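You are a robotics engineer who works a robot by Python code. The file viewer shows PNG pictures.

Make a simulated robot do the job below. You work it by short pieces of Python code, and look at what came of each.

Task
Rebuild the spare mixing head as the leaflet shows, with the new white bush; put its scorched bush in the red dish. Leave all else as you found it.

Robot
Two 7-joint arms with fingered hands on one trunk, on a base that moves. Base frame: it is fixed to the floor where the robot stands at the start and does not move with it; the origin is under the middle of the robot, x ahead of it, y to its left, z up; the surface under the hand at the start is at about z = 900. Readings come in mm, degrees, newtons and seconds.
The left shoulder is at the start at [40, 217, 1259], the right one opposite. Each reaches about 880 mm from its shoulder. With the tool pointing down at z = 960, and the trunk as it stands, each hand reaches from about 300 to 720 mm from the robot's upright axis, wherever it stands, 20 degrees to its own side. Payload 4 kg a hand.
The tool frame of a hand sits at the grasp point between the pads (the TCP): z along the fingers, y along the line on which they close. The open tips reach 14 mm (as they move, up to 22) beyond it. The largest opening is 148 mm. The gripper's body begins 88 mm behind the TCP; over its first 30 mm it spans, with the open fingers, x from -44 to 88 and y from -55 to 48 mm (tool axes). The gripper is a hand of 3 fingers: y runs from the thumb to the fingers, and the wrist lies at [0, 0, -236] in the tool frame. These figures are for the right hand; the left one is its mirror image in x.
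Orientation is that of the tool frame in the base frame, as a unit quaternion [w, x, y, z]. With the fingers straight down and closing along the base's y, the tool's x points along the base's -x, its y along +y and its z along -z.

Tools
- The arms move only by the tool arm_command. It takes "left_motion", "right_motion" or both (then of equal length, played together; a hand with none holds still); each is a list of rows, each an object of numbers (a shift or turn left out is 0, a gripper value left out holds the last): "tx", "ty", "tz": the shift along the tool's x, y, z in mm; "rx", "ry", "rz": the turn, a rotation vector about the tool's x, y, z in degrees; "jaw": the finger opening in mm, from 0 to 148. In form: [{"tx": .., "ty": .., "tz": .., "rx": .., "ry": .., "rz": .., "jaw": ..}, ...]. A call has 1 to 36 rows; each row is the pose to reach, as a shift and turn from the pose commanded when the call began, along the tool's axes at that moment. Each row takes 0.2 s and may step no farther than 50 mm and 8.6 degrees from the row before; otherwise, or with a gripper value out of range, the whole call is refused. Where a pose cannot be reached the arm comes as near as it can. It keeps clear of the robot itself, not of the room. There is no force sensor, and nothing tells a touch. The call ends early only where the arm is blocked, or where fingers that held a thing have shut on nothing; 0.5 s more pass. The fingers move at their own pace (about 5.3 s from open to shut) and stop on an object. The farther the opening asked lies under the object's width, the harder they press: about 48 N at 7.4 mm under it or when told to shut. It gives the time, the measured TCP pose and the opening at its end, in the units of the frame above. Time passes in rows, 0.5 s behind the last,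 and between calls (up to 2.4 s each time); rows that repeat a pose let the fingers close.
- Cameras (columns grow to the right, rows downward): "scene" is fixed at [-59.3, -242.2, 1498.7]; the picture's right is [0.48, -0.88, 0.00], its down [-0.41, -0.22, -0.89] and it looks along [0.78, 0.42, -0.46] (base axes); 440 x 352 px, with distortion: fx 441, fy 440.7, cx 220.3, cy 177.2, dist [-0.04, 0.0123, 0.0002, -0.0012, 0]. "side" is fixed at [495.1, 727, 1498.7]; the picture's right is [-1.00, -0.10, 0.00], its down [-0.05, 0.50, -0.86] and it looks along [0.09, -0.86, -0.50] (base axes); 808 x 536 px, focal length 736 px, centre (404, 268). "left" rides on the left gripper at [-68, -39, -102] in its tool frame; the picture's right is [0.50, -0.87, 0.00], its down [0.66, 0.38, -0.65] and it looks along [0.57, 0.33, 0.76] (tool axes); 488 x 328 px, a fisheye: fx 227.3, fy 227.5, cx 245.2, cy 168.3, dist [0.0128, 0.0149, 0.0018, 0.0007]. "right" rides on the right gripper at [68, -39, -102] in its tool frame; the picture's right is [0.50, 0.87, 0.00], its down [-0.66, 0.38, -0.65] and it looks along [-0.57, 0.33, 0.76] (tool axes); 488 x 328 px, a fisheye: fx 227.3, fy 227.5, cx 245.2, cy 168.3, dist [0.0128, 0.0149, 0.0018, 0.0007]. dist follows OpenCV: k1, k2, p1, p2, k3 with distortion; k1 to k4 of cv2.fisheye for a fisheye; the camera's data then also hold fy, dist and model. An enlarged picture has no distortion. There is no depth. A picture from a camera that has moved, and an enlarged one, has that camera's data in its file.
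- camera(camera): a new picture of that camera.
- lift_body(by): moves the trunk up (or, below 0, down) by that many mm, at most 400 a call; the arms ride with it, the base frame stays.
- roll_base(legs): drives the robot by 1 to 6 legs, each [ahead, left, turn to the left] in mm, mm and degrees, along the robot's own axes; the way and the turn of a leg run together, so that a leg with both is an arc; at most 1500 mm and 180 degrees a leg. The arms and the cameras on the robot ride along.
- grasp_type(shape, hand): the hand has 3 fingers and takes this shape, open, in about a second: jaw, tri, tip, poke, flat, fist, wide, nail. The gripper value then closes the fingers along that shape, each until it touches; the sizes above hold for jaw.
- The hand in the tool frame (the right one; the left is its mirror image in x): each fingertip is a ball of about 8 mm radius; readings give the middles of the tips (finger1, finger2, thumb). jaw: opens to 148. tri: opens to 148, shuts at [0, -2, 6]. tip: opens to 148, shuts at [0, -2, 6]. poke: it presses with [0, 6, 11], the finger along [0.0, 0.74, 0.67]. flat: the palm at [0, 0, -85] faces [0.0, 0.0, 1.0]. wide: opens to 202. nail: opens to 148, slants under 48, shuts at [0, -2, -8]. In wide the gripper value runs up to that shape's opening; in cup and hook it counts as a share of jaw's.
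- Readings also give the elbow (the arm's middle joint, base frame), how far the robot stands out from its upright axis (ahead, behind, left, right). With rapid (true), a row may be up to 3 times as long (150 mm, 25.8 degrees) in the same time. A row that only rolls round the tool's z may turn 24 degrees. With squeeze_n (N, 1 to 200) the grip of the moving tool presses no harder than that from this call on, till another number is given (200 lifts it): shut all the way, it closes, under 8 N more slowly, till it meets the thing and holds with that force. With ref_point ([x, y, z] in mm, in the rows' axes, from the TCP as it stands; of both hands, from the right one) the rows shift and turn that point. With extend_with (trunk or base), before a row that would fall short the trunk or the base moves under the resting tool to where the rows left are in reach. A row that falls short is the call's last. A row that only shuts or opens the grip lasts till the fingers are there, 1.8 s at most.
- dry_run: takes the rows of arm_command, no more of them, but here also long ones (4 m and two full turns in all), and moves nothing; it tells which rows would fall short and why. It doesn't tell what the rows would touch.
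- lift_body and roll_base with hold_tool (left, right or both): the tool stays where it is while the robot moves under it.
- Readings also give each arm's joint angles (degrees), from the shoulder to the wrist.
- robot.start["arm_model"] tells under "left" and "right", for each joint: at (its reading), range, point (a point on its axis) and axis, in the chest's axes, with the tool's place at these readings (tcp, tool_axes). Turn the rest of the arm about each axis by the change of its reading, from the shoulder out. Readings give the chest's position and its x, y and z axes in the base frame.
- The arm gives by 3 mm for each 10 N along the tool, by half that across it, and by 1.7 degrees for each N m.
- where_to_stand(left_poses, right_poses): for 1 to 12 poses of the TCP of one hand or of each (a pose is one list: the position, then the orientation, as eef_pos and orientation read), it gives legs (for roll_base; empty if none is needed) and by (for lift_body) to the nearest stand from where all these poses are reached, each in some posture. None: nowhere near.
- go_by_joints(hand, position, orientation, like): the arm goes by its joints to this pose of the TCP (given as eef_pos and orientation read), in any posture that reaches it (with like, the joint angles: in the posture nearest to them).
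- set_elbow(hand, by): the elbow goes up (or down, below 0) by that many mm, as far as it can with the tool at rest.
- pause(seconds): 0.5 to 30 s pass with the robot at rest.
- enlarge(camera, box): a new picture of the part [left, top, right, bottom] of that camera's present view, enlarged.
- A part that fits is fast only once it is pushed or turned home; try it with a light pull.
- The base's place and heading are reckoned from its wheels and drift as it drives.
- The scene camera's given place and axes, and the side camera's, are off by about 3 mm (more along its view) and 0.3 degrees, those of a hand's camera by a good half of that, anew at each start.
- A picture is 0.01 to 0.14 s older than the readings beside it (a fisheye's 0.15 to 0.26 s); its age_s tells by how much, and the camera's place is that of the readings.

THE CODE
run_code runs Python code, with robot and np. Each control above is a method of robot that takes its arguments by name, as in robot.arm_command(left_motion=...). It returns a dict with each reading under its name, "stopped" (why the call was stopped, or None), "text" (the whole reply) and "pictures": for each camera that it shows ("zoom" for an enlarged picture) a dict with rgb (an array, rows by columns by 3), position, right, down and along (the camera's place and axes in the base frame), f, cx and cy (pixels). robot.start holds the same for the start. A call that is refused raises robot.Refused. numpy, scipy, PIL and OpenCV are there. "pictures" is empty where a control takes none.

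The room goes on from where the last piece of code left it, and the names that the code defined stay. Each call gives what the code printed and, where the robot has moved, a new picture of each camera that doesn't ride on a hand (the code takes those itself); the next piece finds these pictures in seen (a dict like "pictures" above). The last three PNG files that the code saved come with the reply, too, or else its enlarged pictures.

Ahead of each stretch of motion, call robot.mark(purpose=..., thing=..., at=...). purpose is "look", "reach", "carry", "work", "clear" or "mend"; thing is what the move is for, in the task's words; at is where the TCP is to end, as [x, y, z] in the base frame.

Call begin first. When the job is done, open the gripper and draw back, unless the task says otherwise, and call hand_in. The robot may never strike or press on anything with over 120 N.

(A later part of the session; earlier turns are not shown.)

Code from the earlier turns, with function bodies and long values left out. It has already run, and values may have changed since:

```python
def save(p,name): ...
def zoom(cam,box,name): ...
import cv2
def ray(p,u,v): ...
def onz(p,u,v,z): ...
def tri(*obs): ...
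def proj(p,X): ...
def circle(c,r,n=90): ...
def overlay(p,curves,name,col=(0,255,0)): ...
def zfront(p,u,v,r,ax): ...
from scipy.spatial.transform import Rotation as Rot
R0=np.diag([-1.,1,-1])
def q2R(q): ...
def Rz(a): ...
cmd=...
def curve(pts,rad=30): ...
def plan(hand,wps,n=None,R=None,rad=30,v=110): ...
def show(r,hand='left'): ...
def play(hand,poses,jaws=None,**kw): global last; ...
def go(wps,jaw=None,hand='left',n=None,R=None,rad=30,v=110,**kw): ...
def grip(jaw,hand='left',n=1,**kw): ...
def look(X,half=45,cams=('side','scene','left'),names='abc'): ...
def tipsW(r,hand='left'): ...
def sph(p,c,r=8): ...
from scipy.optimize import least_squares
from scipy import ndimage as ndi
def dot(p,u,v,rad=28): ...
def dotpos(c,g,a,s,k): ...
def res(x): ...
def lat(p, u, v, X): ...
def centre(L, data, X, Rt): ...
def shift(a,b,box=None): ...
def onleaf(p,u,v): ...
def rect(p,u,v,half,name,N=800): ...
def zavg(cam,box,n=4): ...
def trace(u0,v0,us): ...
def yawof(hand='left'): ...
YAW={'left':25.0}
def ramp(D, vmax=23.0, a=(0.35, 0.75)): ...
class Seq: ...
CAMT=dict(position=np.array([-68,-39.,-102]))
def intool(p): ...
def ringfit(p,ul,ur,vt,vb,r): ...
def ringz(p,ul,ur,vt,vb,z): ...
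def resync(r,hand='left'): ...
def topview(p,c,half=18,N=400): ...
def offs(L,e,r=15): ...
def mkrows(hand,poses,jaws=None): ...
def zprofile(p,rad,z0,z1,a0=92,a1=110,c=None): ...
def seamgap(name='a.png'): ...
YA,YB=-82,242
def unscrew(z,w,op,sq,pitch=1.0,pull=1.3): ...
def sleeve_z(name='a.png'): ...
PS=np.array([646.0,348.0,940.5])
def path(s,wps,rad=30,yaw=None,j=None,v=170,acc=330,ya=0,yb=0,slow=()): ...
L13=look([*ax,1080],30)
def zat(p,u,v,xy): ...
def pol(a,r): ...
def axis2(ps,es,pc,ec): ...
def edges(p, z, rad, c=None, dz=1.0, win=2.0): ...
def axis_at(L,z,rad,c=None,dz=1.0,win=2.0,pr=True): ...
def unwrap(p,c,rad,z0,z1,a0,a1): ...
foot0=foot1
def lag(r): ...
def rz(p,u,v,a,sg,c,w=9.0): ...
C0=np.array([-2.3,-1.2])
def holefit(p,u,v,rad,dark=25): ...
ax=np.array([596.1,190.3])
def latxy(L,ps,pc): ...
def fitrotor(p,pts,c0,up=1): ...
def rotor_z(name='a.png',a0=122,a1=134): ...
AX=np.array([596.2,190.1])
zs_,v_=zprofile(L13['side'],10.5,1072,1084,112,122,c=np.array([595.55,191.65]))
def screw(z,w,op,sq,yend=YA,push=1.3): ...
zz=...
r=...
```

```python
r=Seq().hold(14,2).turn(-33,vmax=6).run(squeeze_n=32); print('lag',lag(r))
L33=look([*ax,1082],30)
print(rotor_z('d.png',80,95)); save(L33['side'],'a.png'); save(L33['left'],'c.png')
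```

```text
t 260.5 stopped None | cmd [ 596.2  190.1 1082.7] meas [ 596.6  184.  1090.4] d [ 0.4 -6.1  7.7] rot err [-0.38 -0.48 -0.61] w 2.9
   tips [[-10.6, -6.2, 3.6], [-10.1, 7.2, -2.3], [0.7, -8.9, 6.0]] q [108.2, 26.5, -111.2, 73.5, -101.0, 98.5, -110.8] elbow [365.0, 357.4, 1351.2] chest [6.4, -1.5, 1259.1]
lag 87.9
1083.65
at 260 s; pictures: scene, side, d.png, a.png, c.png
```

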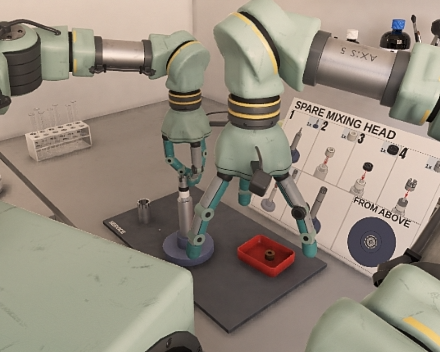

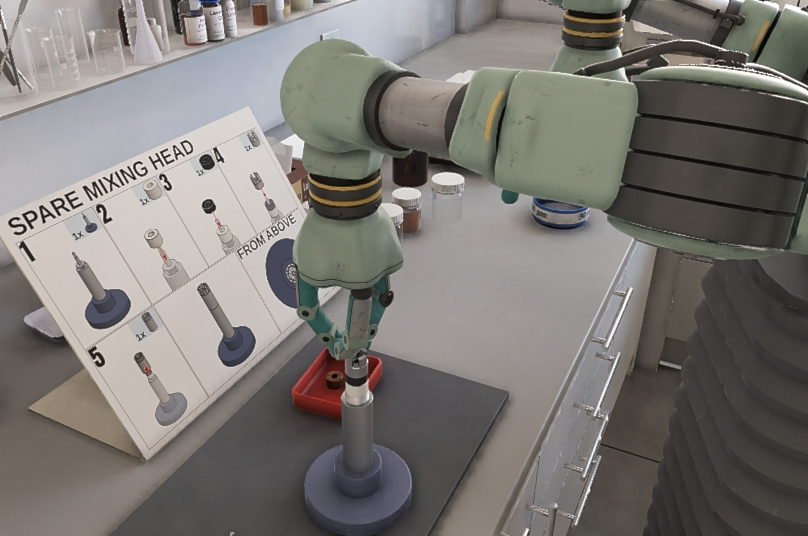

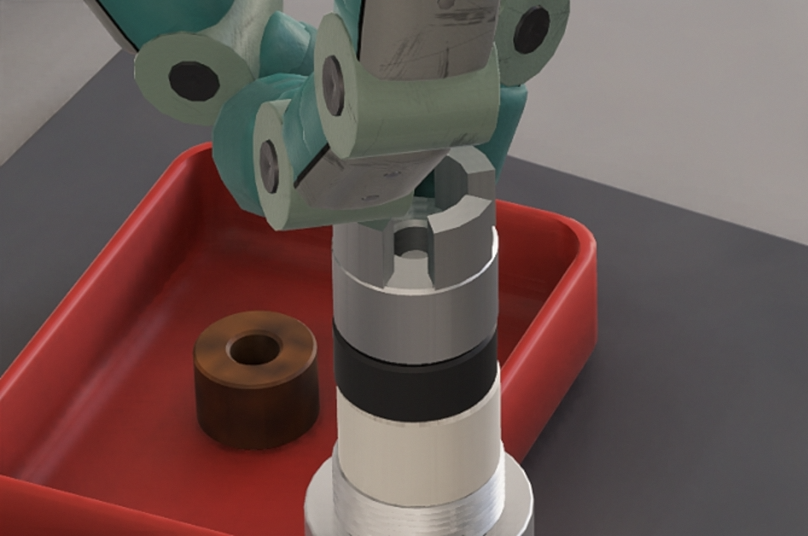

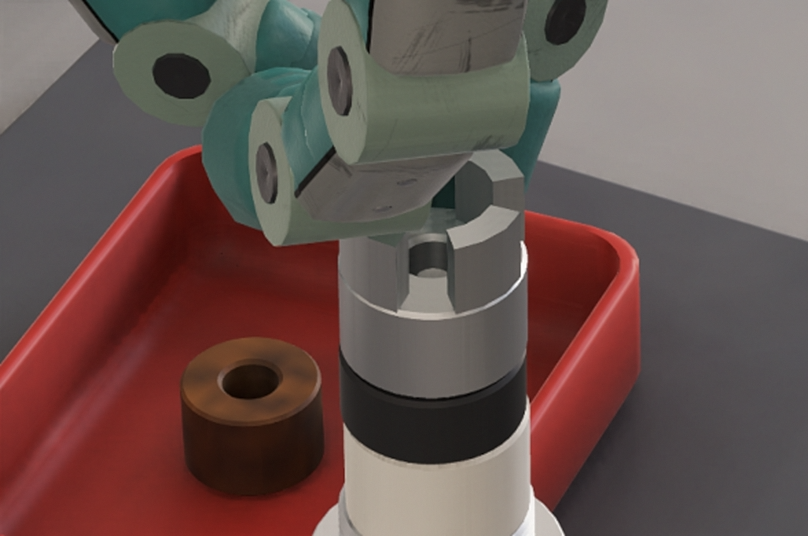

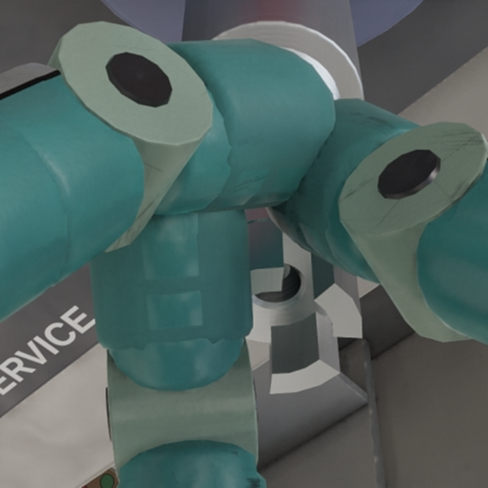

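```python
robot.mark(purpose='mend',thing='rotor of the mixing head (fingers slid off)',at=[*AX,1116])
r=Seq().move([*AX,1117],6).hold(30).run()
L34=look([*ax,1075],34)
foot1=robot.enlarge(camera='side',box=[295,435,420,536])['pictures']['zoom']; print('foot shift px',shift(foot0,foot1,[150,100,650,515]))
```

```text
t 262.3 stopped None | cmd [ 596.2  190.1 1117. ] meas [ 594.1  190.3 1119.1] d [-2.1  0.2  2.1] rot err [-0.22  0.07  0.01] w 30.3
   tips [[-19.3, 11.9, 5.7], [20.6, 11.4, 5.8], [-0.5, -22.9, 6.2]] q [111.3, 26.2, -111.7, 72.2, -99.9, 102.1, -113.4] elbow [361.5, 354.0, 1371.0] chest [6.5, 0.7, 1258.5]
foot shift px (0.18, 7.17, 0.996)
at 262 s; pictures: scene, side, a.png, b.png, c.png
```

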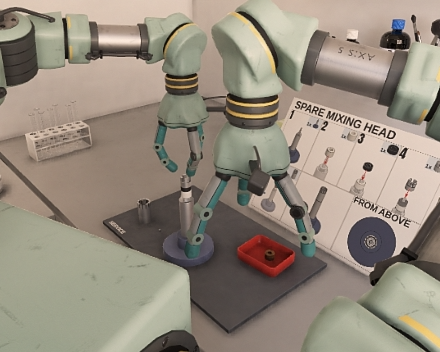

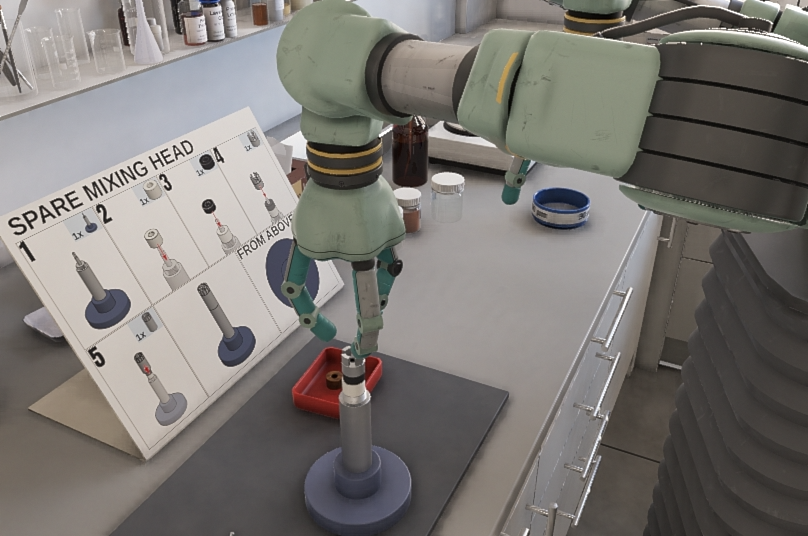

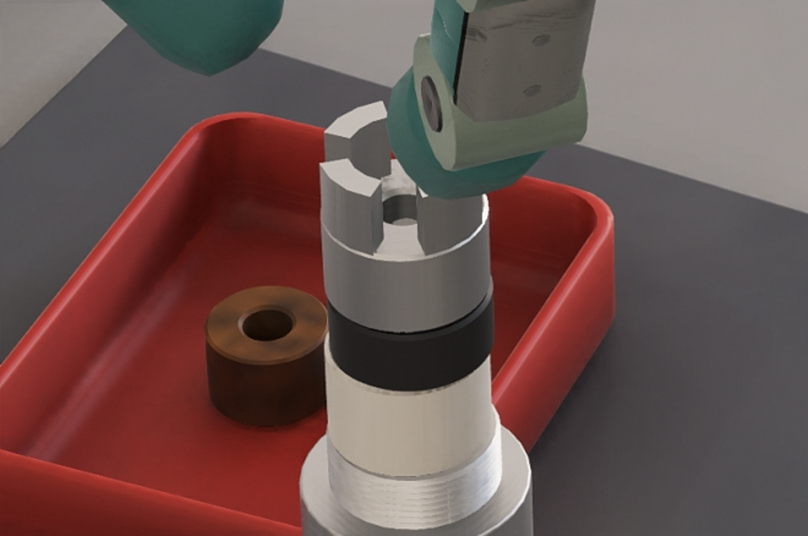

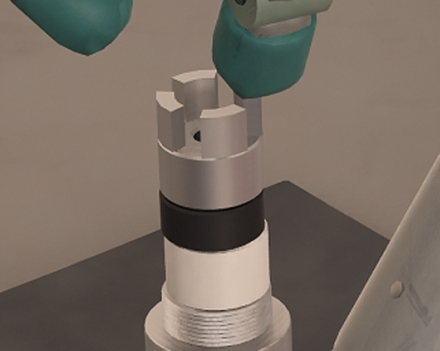

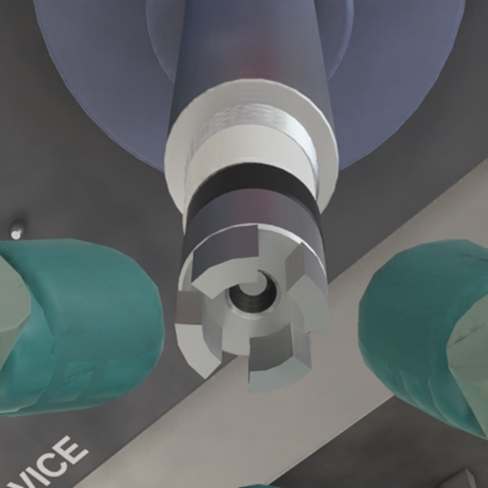

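```python
axn=axis2(L34['side'],(265,323,491),L34['scene'],(170,158.5,263)); print(axn)
a_=axis_at(L34,1046,11.2,c=axn,win=1.0); a_=axis_at(L34,1080,10.5,c=axn,win=0.8)
def marks(p,c):
    out=[]
    for rad,z0,z1,sg in ((10.5,1073,1077,1),(10.5,1084.5,1087.5,1)):
        zs,v=zprofile(p,rad,z0,z1,88,112,c=c); out.append(round(float(zs[(sg*ndi.gaussian_filter1d(v,2,order=1)).argmax()]),2))
    return out
print('now',marks(L34['side'],axn),'orig',marks(L13['side'],np.array([595.55,191.65])))
print('bush bottom now',zfront(L34['side'],412,477,10.5,axn),' spigot base now',zfront(L34['side'],418,526,11.2,axn))
L35=look([*axn,1080],30,cams=('side',),names='d')
a_=L35['side']['rgb'][:,270:560]; b_=L13['side']['rgb'][:,270:560]; save(np.hstack([b_,a_]),'a.png'); print([(L['side']['cx'],L['side']['cy'],L['side']['f']) for L in (L13,L35)])
```

```text
[595.45336288 192.28725805]
z 1046 axis [595.68 192.02] dia 22.3 23.1
z 1080 axis [595.54 192.53] dia 21.02 20.5
now [1074.8, 1085.85] orig [1074.8, 1085.8]
bush bottom now [ 594.05371282  202.69355325 1051.50400468]  spigot base now [ 593.44140984  203.30506387 1044.04755808]
[(820.4, -527.8, 6071.8), (820.4, -536.0, 6071.8)]
at 262 s; pictures: d.png, a.png
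```

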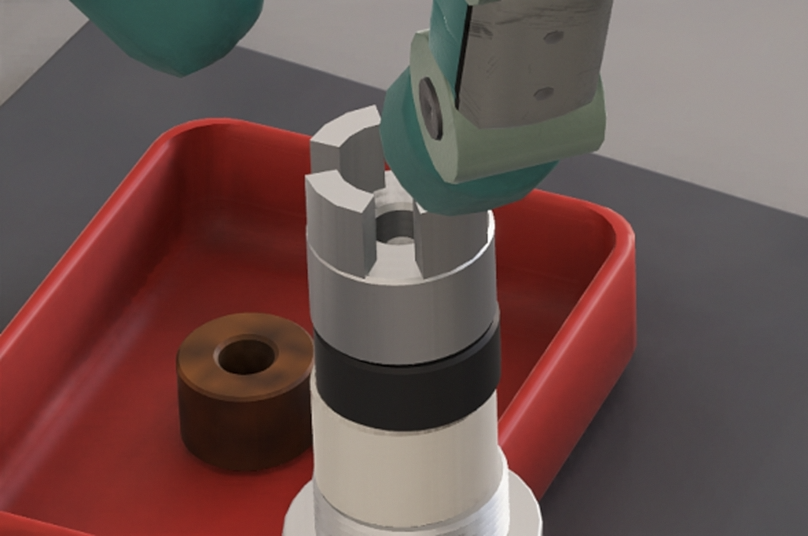

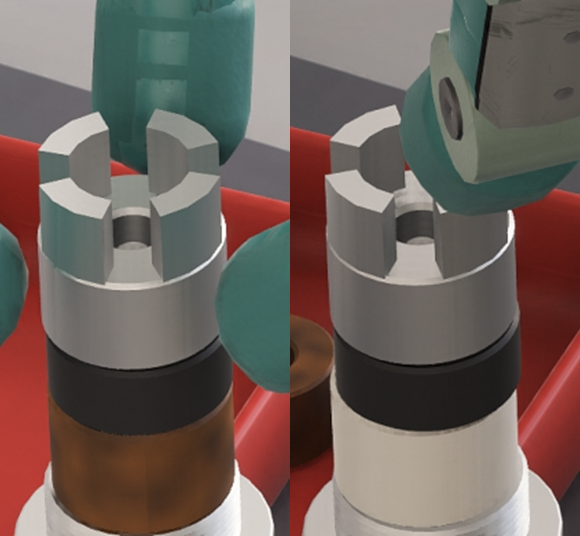

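```python
ax=np.array([595.55,192.2]); AX=np.array([595.8,191.9]); foot0=foot1
robot.mark(purpose='work',thing='rotor of the mixing head (check that it is fast)',at=[*AX,1085])
r=Seq().path([[*AX,1084.0]],yaw=-8,j=27,v=70).hold(14).hold(14).turn(6,p=[*AX,1084.8],vmax=8).run(squeeze_n=14); print('lag',lag(r))
L36=look([*axn,1080],30,cams=('side','left'))
```

```text
t 265.4 stopped None | cmd [ 595.8  191.9 1084.8] meas [ 593.7  190.4 1084.9] d [-2.1 -1.5  0.1] rot err [-0.13  0.22 -0.04] w 18.3
   tips [[-14.4, 5.3, 5.2], [12.3, 9.4, 3.9], [0.6, -15.8, 6.1]] q [107.1, 27.4, -109.8, 74.0, -102.8, 99.9, -71.9] elbow [365.8, 358.5, 1348.4] chest [6.9, 0.3, 1258.5]
lag 8.7
at 265 s; pictures: scene, side, a.png, b.png
```

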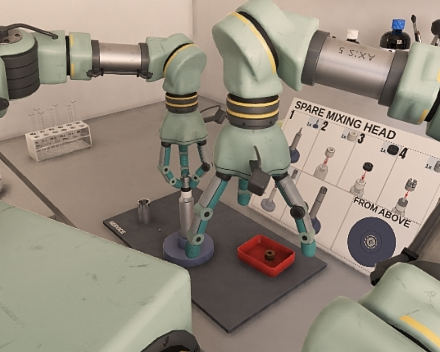

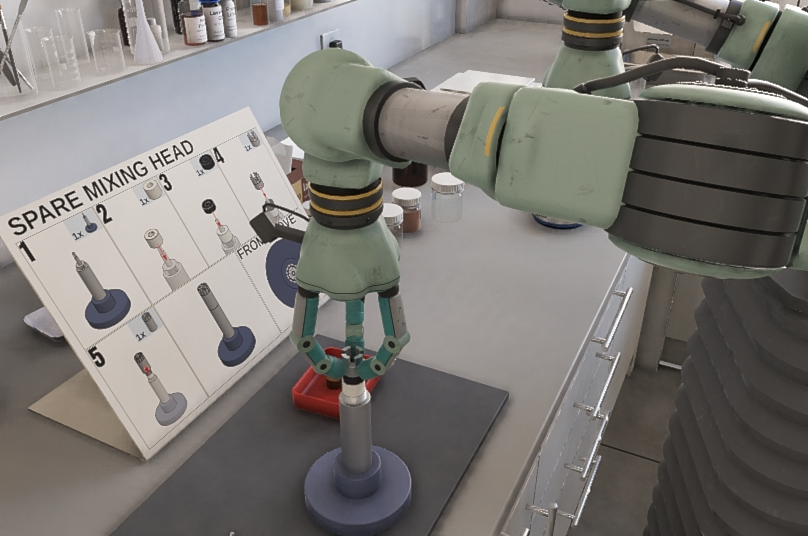

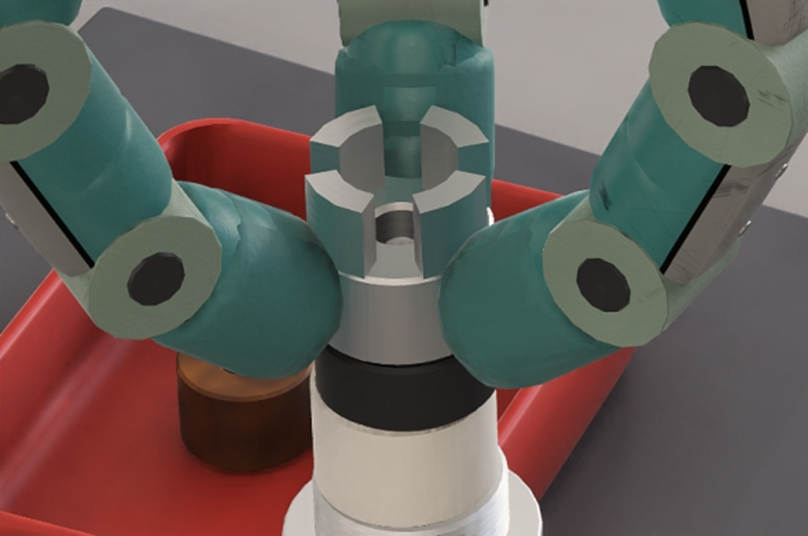

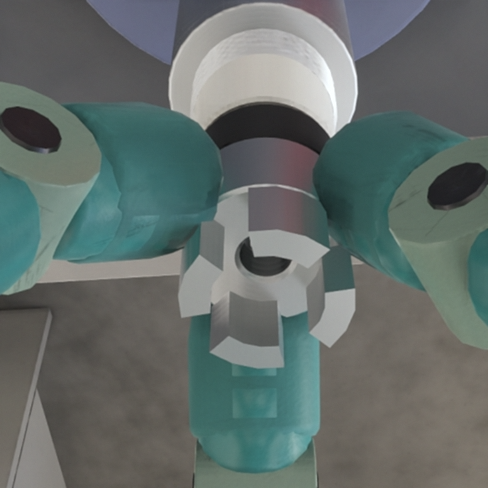

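```python
robot.mark(purpose='clear',thing='rotor of the mixing head',at=[*AX,1130])
r=Seq().hold(32).run()
robot.mark(purpose='reach',thing='slotted outer sleeve of the mixing head',at=PS.tolist())
s=Seq().path([[*AX,1140],[*PS[:2],1140],[*PS[:2],992]],rad=[26,70],yaw=120,j=42,v=120,acc=240); print(len(s.P)); r=s.run()
K29=look([646,348,965],40,cams=('scene','left'))
```

```text
t 266.8 stopped None | cmd [ 595.8  191.9 1084.8] meas [ 594.3  192.4 1087. ] d [-1.5  0.5  2.2] rot err [-0.12  0.11 -0.04] w 30.3
   tips [[-19.7, 11.7, 6.3], [20.5, 12.1, 6.4], [0.1, -24.1, 6.1]] q [107.3, 27.4, -109.8, 73.9, -102.8, 100.1, -72.1] elbow [362.7, 355.4, 1348.8] chest [6.5, 0.7, 1258.5]
17
t 271.6 stopped None | cmd [646. 348. 992.] meas [644.1 346.9 993.2] d [-1.9 -1.1  1.2] rot err [-0.11 -0.2  -0.  ] w 40.5
   tips [[-24.7, 14.1, 5.6], [24.7, 13.6, 5.5], [0.7, -29.1, 5.6]] q [93.9, 32.4, -107.7, 48.7, -106.2, 96.0, 15.5] elbow [366.7, 386.8, 1269.8] chest [5.8, 1.0, 1256.6]
at 272 s; pictures: scene, side, a.png, b.png
```

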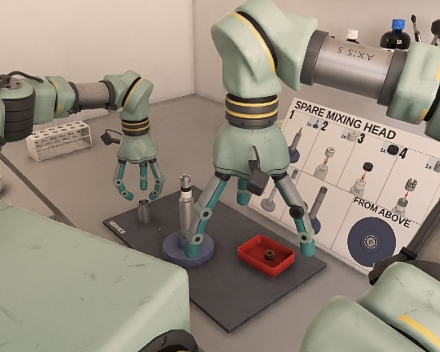

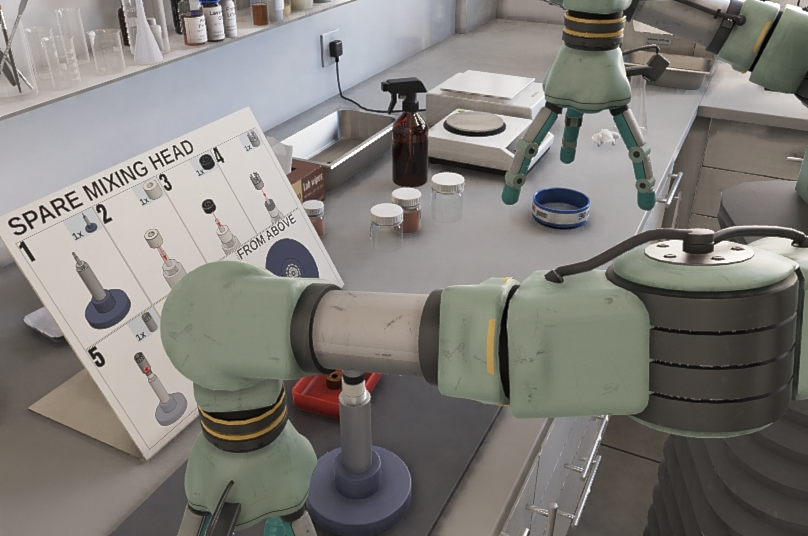

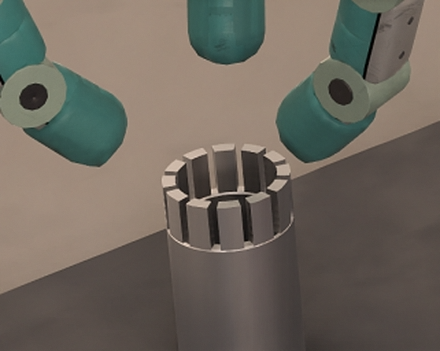

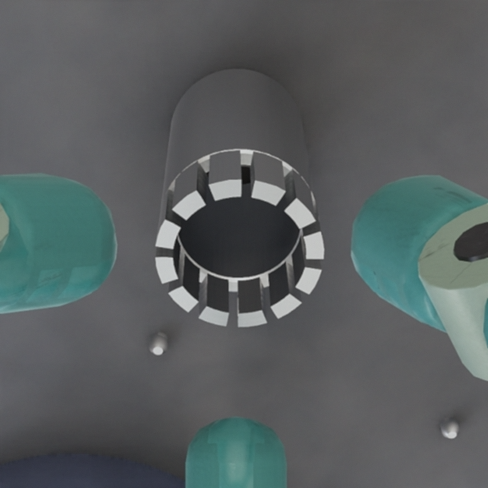

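```python
c=offs(K29,(154,324.5,179,327.5),15)
w=((Rz(YAW['left'])@R0)@np.r_[c[:2]-C0,0])[:2]; PS=np.r_[PS[:2]+w,940.0]; print(PS)
r=Seq().path([PS],v=70,j=37).hold(23).hold(23).run(squeeze_n=18)
K30=look([646,348,930],45,cams=('left',),names='d')
if 24<r['left_grip_width']<32 and abs(lag(r))<6:
    robot.mark(purpose='carry',thing='slotted outer sleeve of the mixing head',at=[*AX,1074])
    s=Seq().path([[*PS[:2],1160],[*AX,1160],[*AX,1132]],rad=[80,20],yaw=YB,ya=1,v=130,acc=240,slow=[(0,10,40)]); print(len(s.P)); r=s.run()
    L37=look([*ax,1118],46)
```

```text
in tool [-1.48 -2.18 26.42] [ 0.2 -0.2 -0.2  0.3] part - hand (base) [ 1.26 -0.22]
[647.2587049  347.77985917 940.        ]
t 274.8 stopped stopped in row 7 (left hand): the held thing left the tool; the commanded pose is now the measured one | cmd [647.26 347.78 940.  ] meas [645.9 347.7 940.4] d [-1.36 -0.08  0.4 ] rot err [-0.11 -0.2  -0.  ] w 23.1
   tips [[-16.0, 10.4, 6.5], [16.4, 8.6, 5.3], [-0.1, -19.5, 5.6]] q [88.1, 30.9, -106.3, 44.9, -105.6, 90.8, 16.0] elbow [366.9, 381.2, 1240.9] chest [4.8, 0.3, 1256.9]
t: 274.8
left_eef_pos: [645.9, 347.7, 940.4]
left_orientation: [0.0, 0.866, -0.5, 0.002]
left_grip_width: 23.1
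left_shape: jaw
left_fingertips: [[-16.0, 10.4, 6.5], [16.4, 8.6, 5.3], [-0.1, -19.5, 5.6]]
left_joint angles: [88.1, 30.9, -106.3, 44.9, -105.6, 90.8, 16.0]
left_elbow: [366.9, 381.2, 1240.9]
right_eef_pos: [378.2, -46.1, 1171.9]
right_orientation: [-0.001, 0.0, 1.0, 0.0]
right_grip_width: 147.8
right_shape: jaw
right_fingertips: [[70.8, 40.8, 5.7], [-71.0, 41.5, 6.2], [-0.1, -82.2, 6.2]]
right_joint angles: [105.2, 21.0, -78.3, 114.7, -112.5, 123.1, 144.1]
right_elbow: [379.3, -317.3, 1355.7]
left joints allow a turn about the tool's z of: [180.0, -160.0]
trunk travel left (down, up): [-428.0, 77.0]
robot x, y, heading: [-1.4, -0.9, -0.1]
stands out: [705.0, 276.0, 456.0, 382.0]
chest position: [4.8, 0.3, 1256.9]
chest axes: [[1.0, 0.0001, -0.0046], [-0.0001, 1.0, -0.0003], [0.0046, 0.0003, 1.0]]
stopped in row 7 (left hand): the held thing left the tool; the commanded pose is now the measured one
at 275 s; pictures: scene, side, d.png
```

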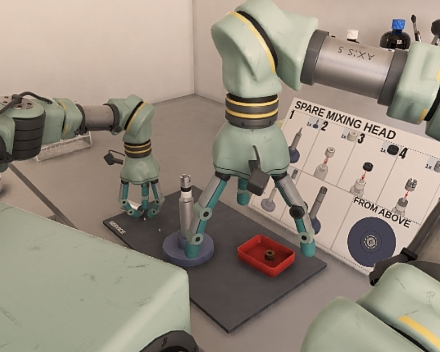

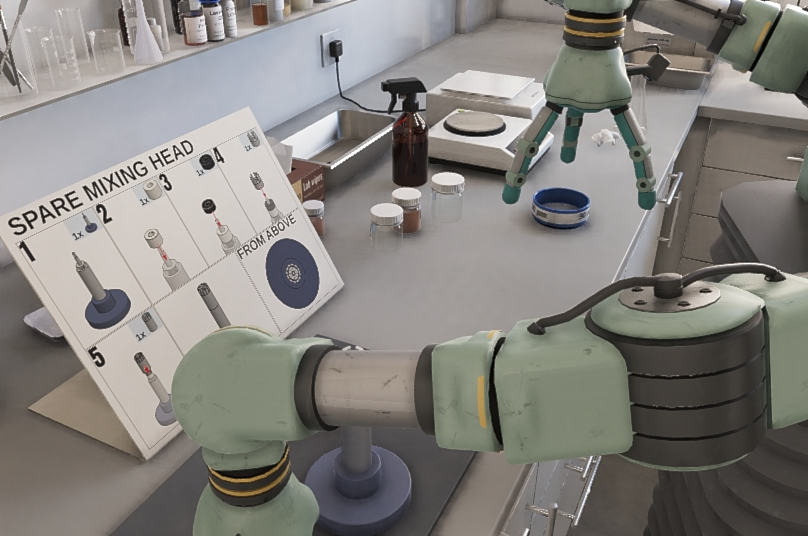

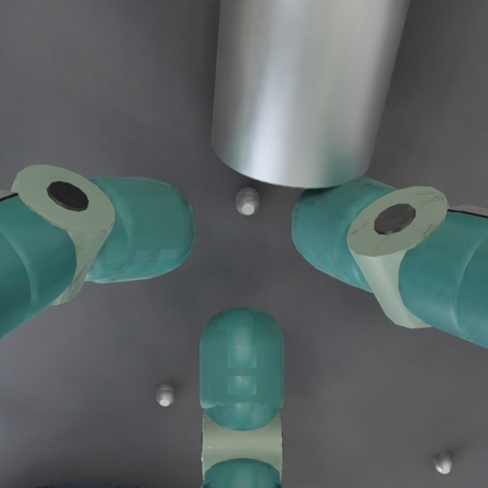

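```python
K31=look([646,375,930],75,cams=('scene','right'))
p=robot.camera(camera='left')['pictures']['left']; save(cv2.resize(p['rgb'],None,fx=1.7,fy=1.7,interpolation=cv2.INTER_CUBIC),'c.png')
```

```text
at 275 s; pictures: a.png, b.png, c.png
```

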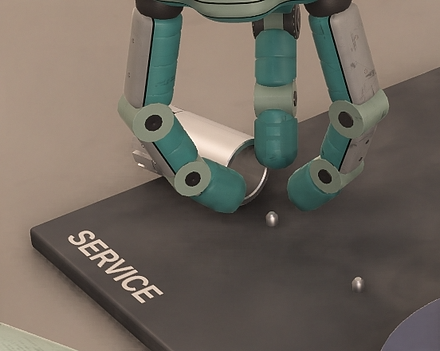

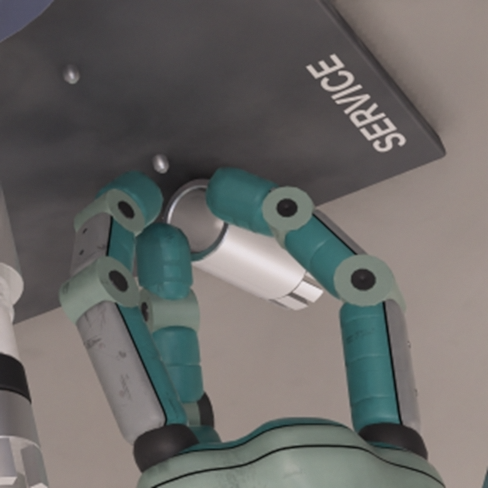

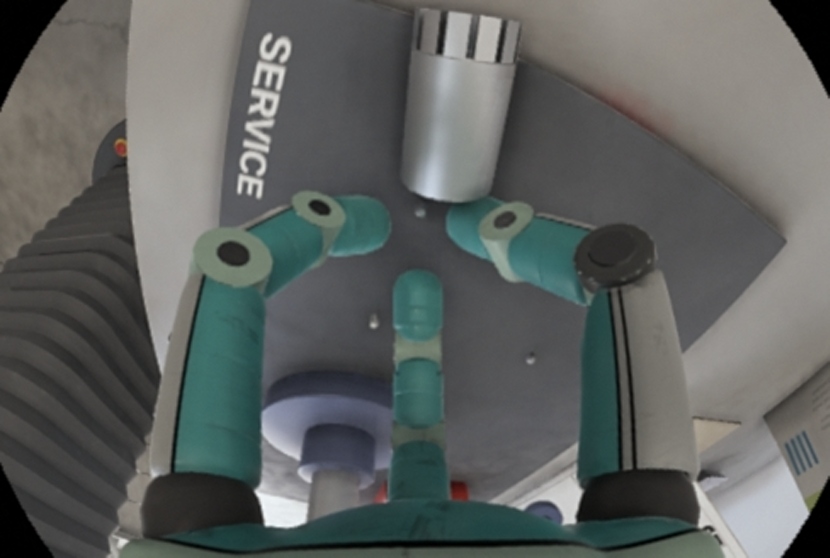

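```python
robot.mark(purpose='mend',thing='slotted outer sleeve (tipped over on the mat)',at=[660,394,930])
K32=look([660,394,926],45,cams=('left',),names='a')
r=robot.pause(seconds=0.5); show(r); last=r
K33=look([660,394,926],45,cams=('left','scene'),names='bc')
```

```text
t 275.4 stopped None | cmd [647.26 347.78 940.  ] meas [646.4 347.6 940. ] d [-0.86 -0.18  0.  ] rot err [-0.11 -0.2  -0.  ] w 24.1
   tips [[-16.9, 10.4, 6.3], [17.0, 9.3, 5.8], [-0.1, -19.5, 5.6]] q [88.0, 30.8, -106.3, 44.8, -105.6, 90.8, 15.9] elbow [366.9, 381.2, 1240.9] chest [5.3, 0.8, 1256.9]
at 275 s; pictures: scene, side, a.png, b.png, c.png
```

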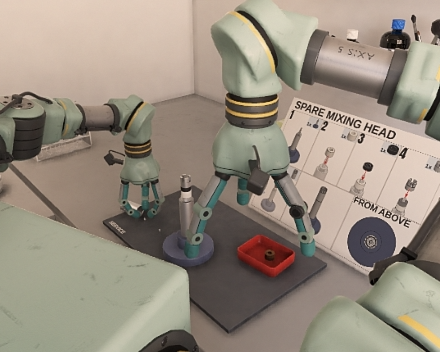

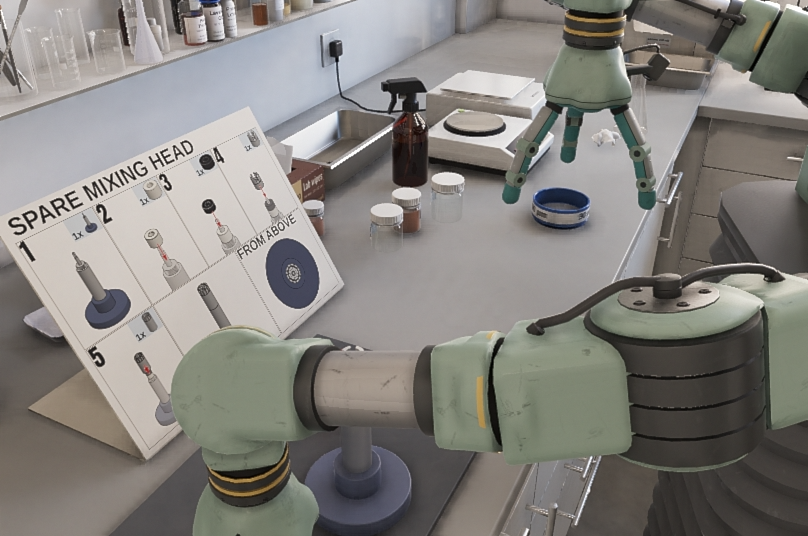

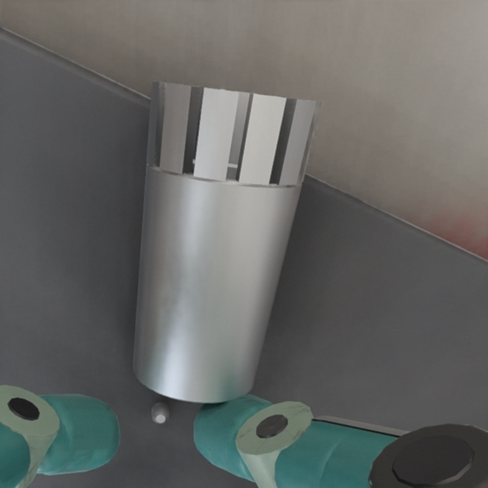

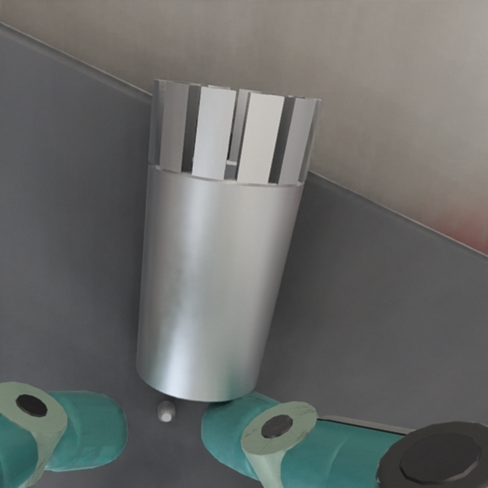

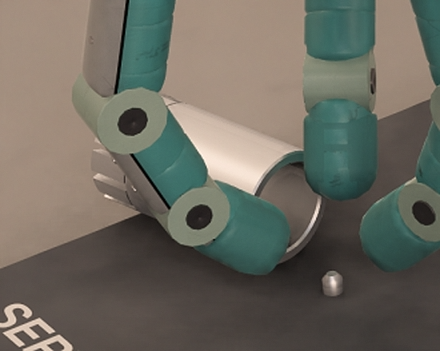

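```python
def raydist(p,u,v,c,a):
    o,d=ray(p,u,v); n=np.cross(d,a); n/=np.linalg.norm(n); return (o-c)@n
def hit(p,u,v,c,a,rad=15):
    o,d=ray(p,u,v); w=o-c; dp=d-a*(d@a); wp=w-a*(w@a); A=dp@dp; Bq=2*wp@dp; Cq=wp@wp-rad*rad; t=(-Bq-np.sqrt(Bq*Bq-4*A*Cq))/(2*A); return (o+t*d-c)@a
def fitlying(p,edge,top,base,c0,az0,z=None):
    def ca(x): return np.array([x[0],c0[1],x[2] if z is None else z]),np.array([np.cos(x[1]),np.sin(x[1]),0])
    f=least_squares(lambda x:[abs(raydist(p,u,v,*ca(x)))-15 for u,v in edge],[c0[0],np.radians(az0),c0[2]]); c,a=ca(f.x)
    s1=hit(p,*top,c,a); s0=hit(p,*base,c,a); m=c+a*(s0+s1)/2; print('middle',m.round(2),'azimuth',np.degrees(f.x[1]).round(1),'length',round(s1-s0,2),f.fun.round(2)); return m,np.degrees(f.x[1])
SM,SA=fitlying(K33['left'],[(153.5,80),(147.5,168),(137,362),(322,98),(304,185),(258,380)],(237,89),(196,402),[660,394,926.5],82)
a_=np.array([np.cos(np.radians(SA)),np.sin(np.radians(SA)),0])
def ring3(c,a,rad=15,n=120):
    b=np.cross(a,[0.01,0,1]); b/=np.linalg.norm(b); e=np.cross(a,b); t=np.linspace(0,2*np.pi,n); return c+rad*(np.outer(np.cos(t),b)+np.outer(np.sin(t),e))
overlay(K33['scene'],[ring3(SM-26.5*a_,a_),ring3(SM+26.5*a_,a_)],'a.png',(255,255,0))
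def Rax(a,deg): return Rot.from_rotvec(np.array(a)*np.radians(deg)).as_matrix()
GT=np.array([0,-7.7,5.5])
RG=Rax(a_,-9)@Rz(SA)@R0; PG=SM-RG@GT; print(RG.round(2),PG)
def Rlevel(phi):
    z=np.array([np.cos(np.radians(phi)),np.sin(np.radians(phi)),0]); x=np.array([0,0,-1.]); return np.stack([x,np.cross(z,x),z],1)
def interp(p0,R_0,p1,R_1,n):
    rv=Rot.from_matrix(R_0.T@R_1).as_rotvec(); return [(np.array(p0)+(np.array(p1)-p0)*k/n,R_0@Rot.from_rotvec(rv*k/n).as_matrix()) for k in range(1,n+1)]
for phi in (-20,-5,15):
    RL=Rlevel(phi); PL=np.r_[ax,1135]-RL@GT
    ps=[(cmd['left'][0]+[0,0,40],cmd['left'][1]),(PG+[0,0,40],RG),(PG,RG),(PG+[0,0,60],RG)]+interp(PG+[0,0,60],RG,PL+[0,60,20],RL,14)+[(PL,RL),(PL-[0,0,58],RL)]
    print(phi,np.degrees(np.linalg.norm(Rot.from_matrix(RG.T@RL).as_rotvec())).round(),robot.dry_run(left_motion=mkrows('left',ps))['text'])
```

```text
middle [658.04 396.57 926.17] azimuth 85.0 length 53.98 [-0.09  0.09 -0.   -0.16  0.19 -0.03]
[[-0.09 -0.98  0.16]
 [-1.    0.09 -0.01]
 [ 0.   -0.16 -0.99]] [649.60197667 397.31358537 930.40215503]
-20 124.0 left hand would fall short: row 12, 13, 14, 15, 16, 17, 18, 19, 20 (row 12: joint 5 at its end (1 is at the shoulder); short by 18.0 mm and 10.0 degrees; another posture of the arm reaches the last pose; with extend_with the robot looks for a place from which the rows are in reach)
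left fingertips at the last pose, as now bent (base frame): [[600.0, 209.0, 1094.0], [600.0, 208.0, 1061.0], [589.0, 181.0, 1077.0]]
-5 115.0 left hand would fall short: row 12, 13, 14, 15, 16, 17, 18, 19, 20 (row 12: joint 3, 5 at its end (1 is at the shoulder); short by 10.0 mm and 6.0 degrees; another posture of the arm reaches the last pose; with extend_with the robot looks for a place from which the rows are in reach)
left fingertips at the last pose, as now bent (base frame): [[595.0, 210.0, 1094.0], [595.0, 209.0, 1061.0], [593.0, 180.0, 1078.0]]
15 105.0 left hand would fall short: row 13, 14, 15, 16, 17, 18, 19, 20 (row 13: joint 3, 5 at its end (1 is at the shoulder); short by 10.0 mm and 5.0 degrees; another posture of the arm reaches the last pose; with extend_with the robot looks for a place from which the rows are in reach)
left fingertips at the last pose, as now bent (base frame): [[589.0, 210.0, 1094.0], [589.0, 209.0, 1061.0], [597.0, 181.0, 1078.0]]
at 275 s; pictures: scene, side, a.png
```

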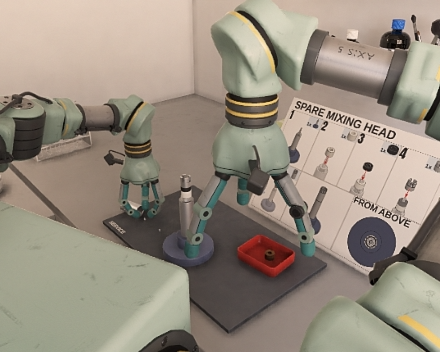

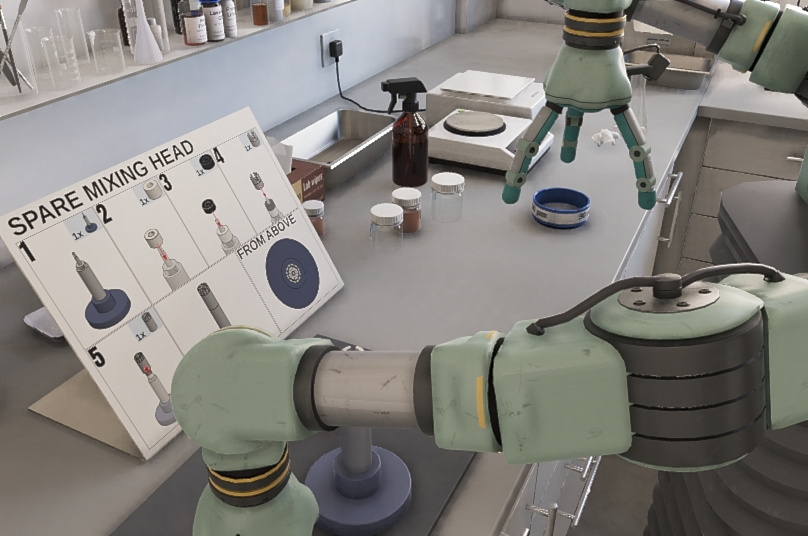

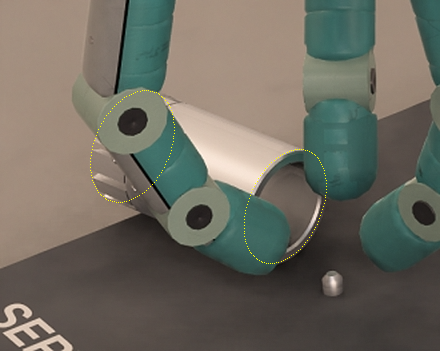

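```python
AM=robot.start['arm_model']['left']; QL=np.array(AM['range'])
def fk(q,r=None):
    R=np.eye(3); t=np.zeros(3); pts=[]
    for i in range(7):
        pt=np.array(AM['point'][i]); a=np.array(AM['axis'][i]); a/=np.linalg.norm(a); pts.append(R@pt+t)
        Ri=Rot.from_rotvec(a*np.radians(q[i]-AM['at'][i])).as_matrix(); t=t+R@(pt-Ri@pt); R=R@Ri
    Cx=np.array(last['chest axes']).T; c=np.array(last['chest position'])
    return c+Cx@(R@np.array(AM['tcp'])+t),Cx@R@np.array(AM['tool_axes']).T,c+np.array(pts)@Cx.T
q0=np.array(last['left_joint angles']); print(fk(q0)[0],fk(q0)[1].round(2))
def ikpath(ps,q):
    out=[]
    for p,R in ps:
        qp=q.copy()
        def res(x):
            pp,RR,_=fk(x); return np.r_[pp-p,300*Rot.from_matrix(RR@R.T).as_rotvec(),0.02*(x-qp)]
        f=least_squares(res,np.clip(q,QL[:,0]+4.1,QL[:,1]-4.1),bounds=(QL[:,0]+4,QL[:,1]-4),max_nfev=15); q=f.x; out.append((q,np.linalg.norm(f.fun[:6])))
    return out
def pose_at(y,pitch,X,roll=0):
    # lying sleeve points along azimuth y; pitch 90 stands it up
    a=np.array([np.cos(np.radians(y)),np.sin(np.radians(y)),0]); R=Rax(np.cross(a,[0,0,1]),pitch)@Rax(a,roll)@Rz(y)@R0; return np.array(X)-R@GT,R
X0=SM+[0,0,50]; X1=np.r_[ax+[0,25],1150]
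for phi in (-35,-50,-65):
    ps=[(PG,RG)]+[pose_at(SA+(phi-SA)*k,90*k**2.2,X0+(X1-X0)*[k,k,1-(1-k)**2],-9*(1-k)) for k in np.linspace(0,1,14)]+[pose_at(phi,90,np.r_[ax,1080])]
    o=ikpath(ps,q0); print(phi,'err',max(e for _,e in o).round(1))
    for i in (0,5,8,11,13,14,15): print('  ',o[i][0].round(),fk(o[i][0])[2][3].round())
    print(robot.dry_run(left_motion=mkrows('left',ps))['text'].split('\n')[0])
```

```text
[641.10857964 345.97588714 943.27951341] [[ 0.5  -0.87  0.01]
 [-0.87 -0.5  -0.  ]
 [ 0.01 -0.01 -1.  ]]
-35 err 0.1
   [  86.   39. -104.   50. -105.   78.  -16.] [ 342.  421. 1230.]
   [ 105.   40. -110.   67. -107.   92.  -44.] [ 330.  430. 1322.]
   [ 112.   45. -111.   91. -118.   84.  -49.] [ 302.  455. 1351.]
   [ 112.   58. -112.  116. -142.   60.  -39.] [ 248.  509. 1329.]
   [  63.   66.  -65.  120. -160.   36.  -46.] [ 198.  540. 1191.]
   [  40.   62.  -46.  115. -160.   12.  -46.] [ 179.  528. 1126.]
   [  29.   53.  -39.  111. -160.   10.  -57.] [ 173.  496. 1062.]
every row is in reach
-50 err 0.0
   [  86.   39. -104.   50. -105.   78.  -16.] [ 342.  421. 1230.]
   [ 104.   40. -110.   67. -107.   91.  -50.] [ 330.  431. 1322.]
   [ 111.   47. -110.   90. -116.   82.  -58.] [ 297.  462. 1346.]
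   [ 105.   62. -104.  111. -127.   52.  -61.] [ 234.  524. 1304.]
   [  99.   68. -111.  109. -121.    2.  -61.] [ 204.  544. 1273.]
   [  90.   65. -111.  101. -122.  -28.  -50.] [ 219.  536. 1248.]
   [  77.   61. -105.   98. -114.  -31.  -62.] [ 238.  520. 1204.]
every row is in reach
-65 err 25.2
   [  86.   39. -104.   50. -105.   78.  -16.] [ 342.  421. 1230.]
   [ 104.   41. -110.   66. -106.   91.  -55.] [ 329.  432. 1321.]
   [ 110.   48. -108.   89. -113.   80.  -68.] [ 293.  468. 1340.]
   [ 102.   63.  -99.  105. -107.   46.  -87.] [ 230.  528. 1292.]
   [  68.   65.  -68.   96.  -54.   35. -156.] [ 213.  534. 1200.]
   [  37.   36.   -6.   86.  -90.   78. -168.] [ 242.  427. 1036.]
   [  30.   34.   -9.   88.  -90.   70. -168.] [ 219.  415. 1008.]
left hand would fall short: row 16 (row 16: joint 7 at its end (1 is at the shoulder); short by 54.0 mm and 0.0 degrees; another posture of the arm reaches the last pose; with extend_with the robot looks for a place from which the rows are in reach)
at 275 s; pictures: scene, side
```

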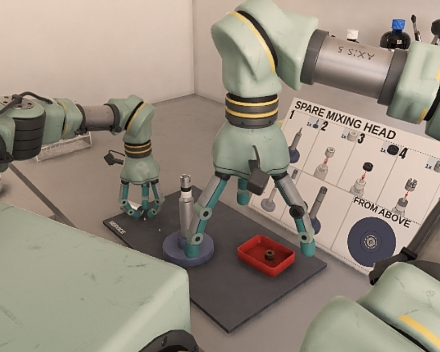

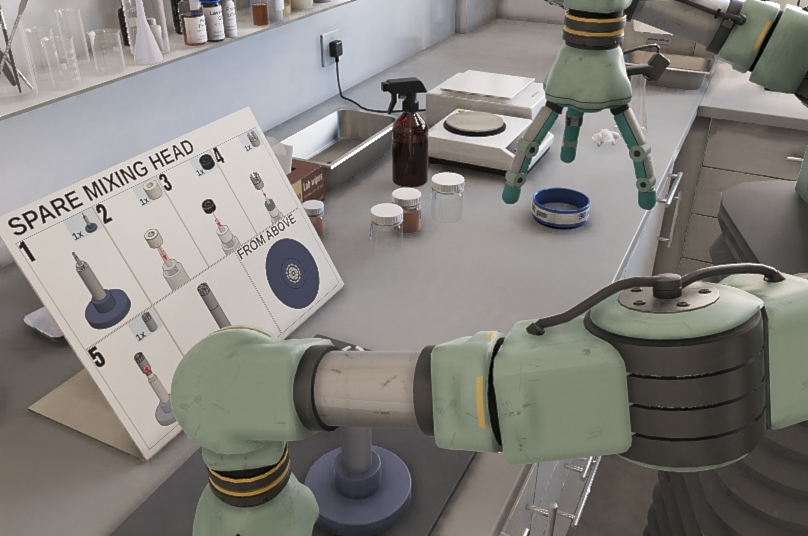

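```python
def incmd(p):
    q=dict(p); P,R=cmd['left']; q['position']=P+R@(CAMT['position']-np.r_[C0,0])
    for k in ('right','down','along'): q[k]=R@CAMT[k]
    return q
SM,SA=fitlying(incmd(K33['left']),[(153.5,80),(147.5,168),(137,362),(322,98),(304,185),(258,380)],(237,89),(196,402),[660,394,926.5],82)
GT=np.array([0,-7.9,5.3])
PG,RG=pose_at(SA,0,SM,-7); print(PG)
p0=cmd['left'][0].copy(); up=-RG[:,2]
robot.mark(purpose='mend',thing='slotted outer sleeve (tipped over on the mat)',at=PG.tolist())
ps=plan('left',[p0+[-1,-7,22],p0+[0,-4,44],PG+up*50,PG+up*36],n=16,R=RG,rad=14)
rv=Rot.from_matrix(cmd['left'][1].T@RG).as_rotvec(); fr=np.clip((np.arange(1,17)-4)/11,0,1)
ps=[(p,cmd['left'][1]@Rot.from_rotvec(rv*f_).as_matrix()) for (p,_),f_ in zip(ps,fr)]
r=play('left',ps,[24]*6+[62]*10,squeeze_n=8)
K34=look(SM+[0,0,8],50,cams=('left','scene'))
```

```text
middle [658.24 395.39 925.94] azimuth 85.0 length 53.9 [-0.08  0.1  -0.02 -0.15  0.19 -0.04]
[649.78677074 396.12074071 930.23863825]
t 278.9 stopped None | cmd [645.42 396.5  965.97] meas [644.6 396.8 965.6] d [-0.82  0.3  -0.37] rot err [-0.2  -0.13  0.17] w 62.2
   tips [[-33.8, 19.9, 6.7], [32.8, 20.7, 6.3], [-0.8, -39.5, 5.4]] q [91.3, 40.7, -106.2, 55.4, -105.5, 83.6, -15.1] elbow [334.7, 435.9, 1256.7] chest [5.8, 1.4, 1257.4]
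at 279 s; pictures: scene, side, a.png, b.png
```

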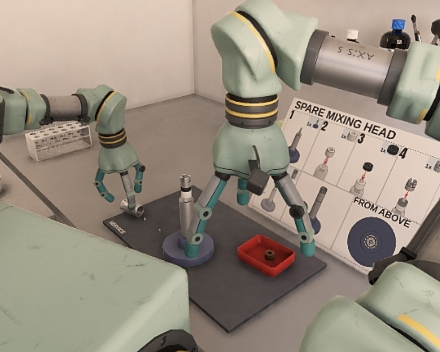

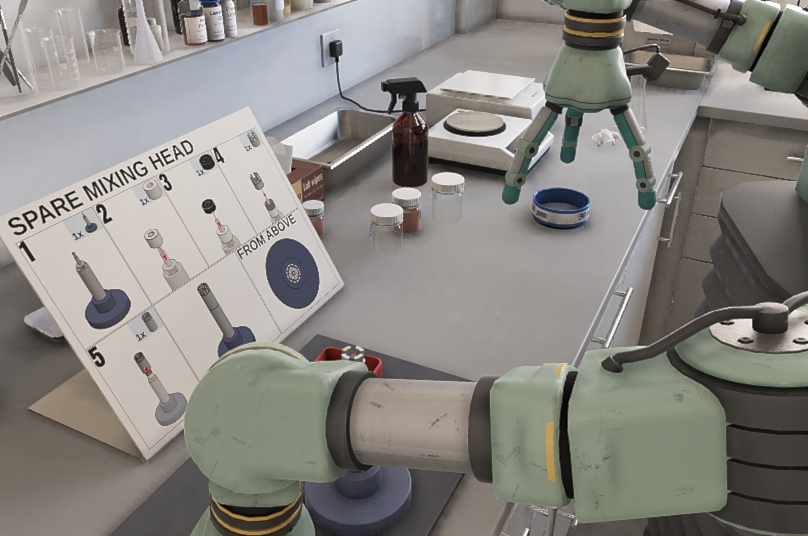

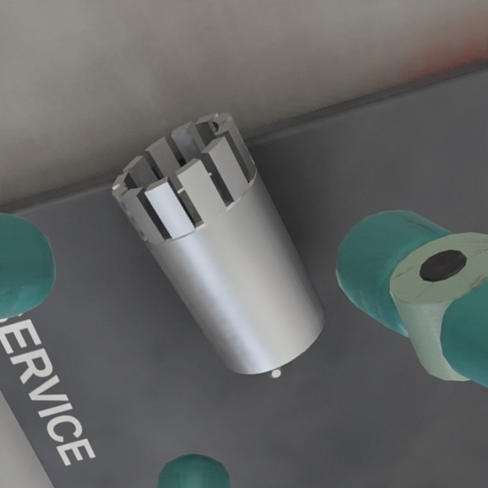

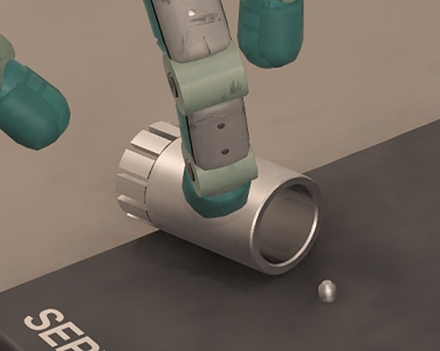

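```python
SM,SA=fitlying(incmd(K34['left']),[(112,191),(148,248),(225,363),(231,117),(256.5,170),(323,312)],(188,166.5),(287,365),[658,395,926],85)
a_=np.array([np.cos(np.radians(SA)),np.sin(np.radians(SA)),0])
overlay(incmd(K34['left']),[ring3(SM-26.5*a_,a_,n=200),ring3(SM+26.5*a_,a_,n=200)],'a.png',(255,0,0))
overlay(K34['scene'],[ring3(SM-26.5*a_,a_),ring3(SM+26.5*a_,a_)],'b.png',(255,255,0))
```

```text
middle [658.77 393.68 924.13] azimuth 83.9 length 54.78 [ 0.13  0.26 -0.41  0.19  0.16 -0.36]
at 279 s; pictures: a.png, b.png
```

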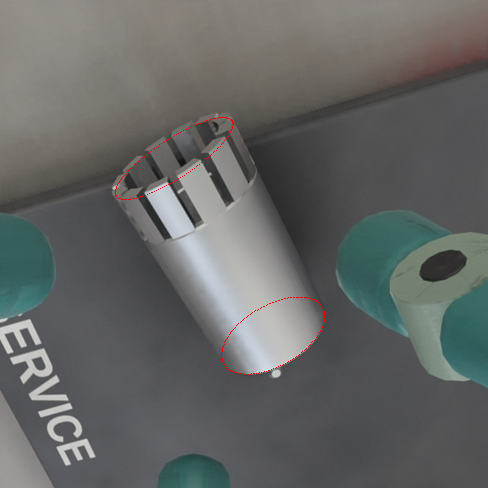

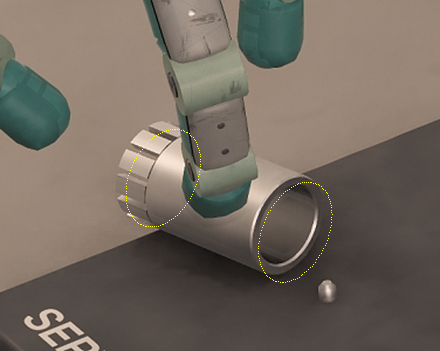

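```python
SM,SA=fitlying(incmd(K34['left']),[(112,191),(148,248),(225,363),(231,117),(256.5,170),(323,312)],(188,166.5),(287,365),[658,395,926],85,z=926.3)
SA=84.5; PG,RG=pose_at(SA,0,SM+[-0.5,0.3,0],-7); print(PG)
r=play('left',plan('left',[PG],n=7,R=RG),[62]*4+[56]*3)
K35=look(SM,45,cams=('left','scene'))
```

```text
middle [659.04 394.76 926.3 ] azimuth 83.9 length 53.88 [-0.09  0.04 -0.62 -0.03 -0.06 -0.57]
[650.09069455 395.87342541 930.59772679]
t 280.7 stopped None | cmd [650.09 395.87 930.6 ] meas [648.6 396.7 929.6] d [-1.49  0.83 -1.  ] rot err [-0.33 -0.13  0.2 ] w 56.0
   tips [[-31.6, 18.2, 5.8], [31.1, 17.9, 6.2], [1.1, -36.0, 6.1]] q [86.9, 38.5, -105.2, 50.4, -104.3, 80.4, -16.9] elbow [342.5, 421.3, 1232.9] chest [5.8, 1.4, 1257.4]
at 281 s; pictures: scene, side, a.png, b.png
```

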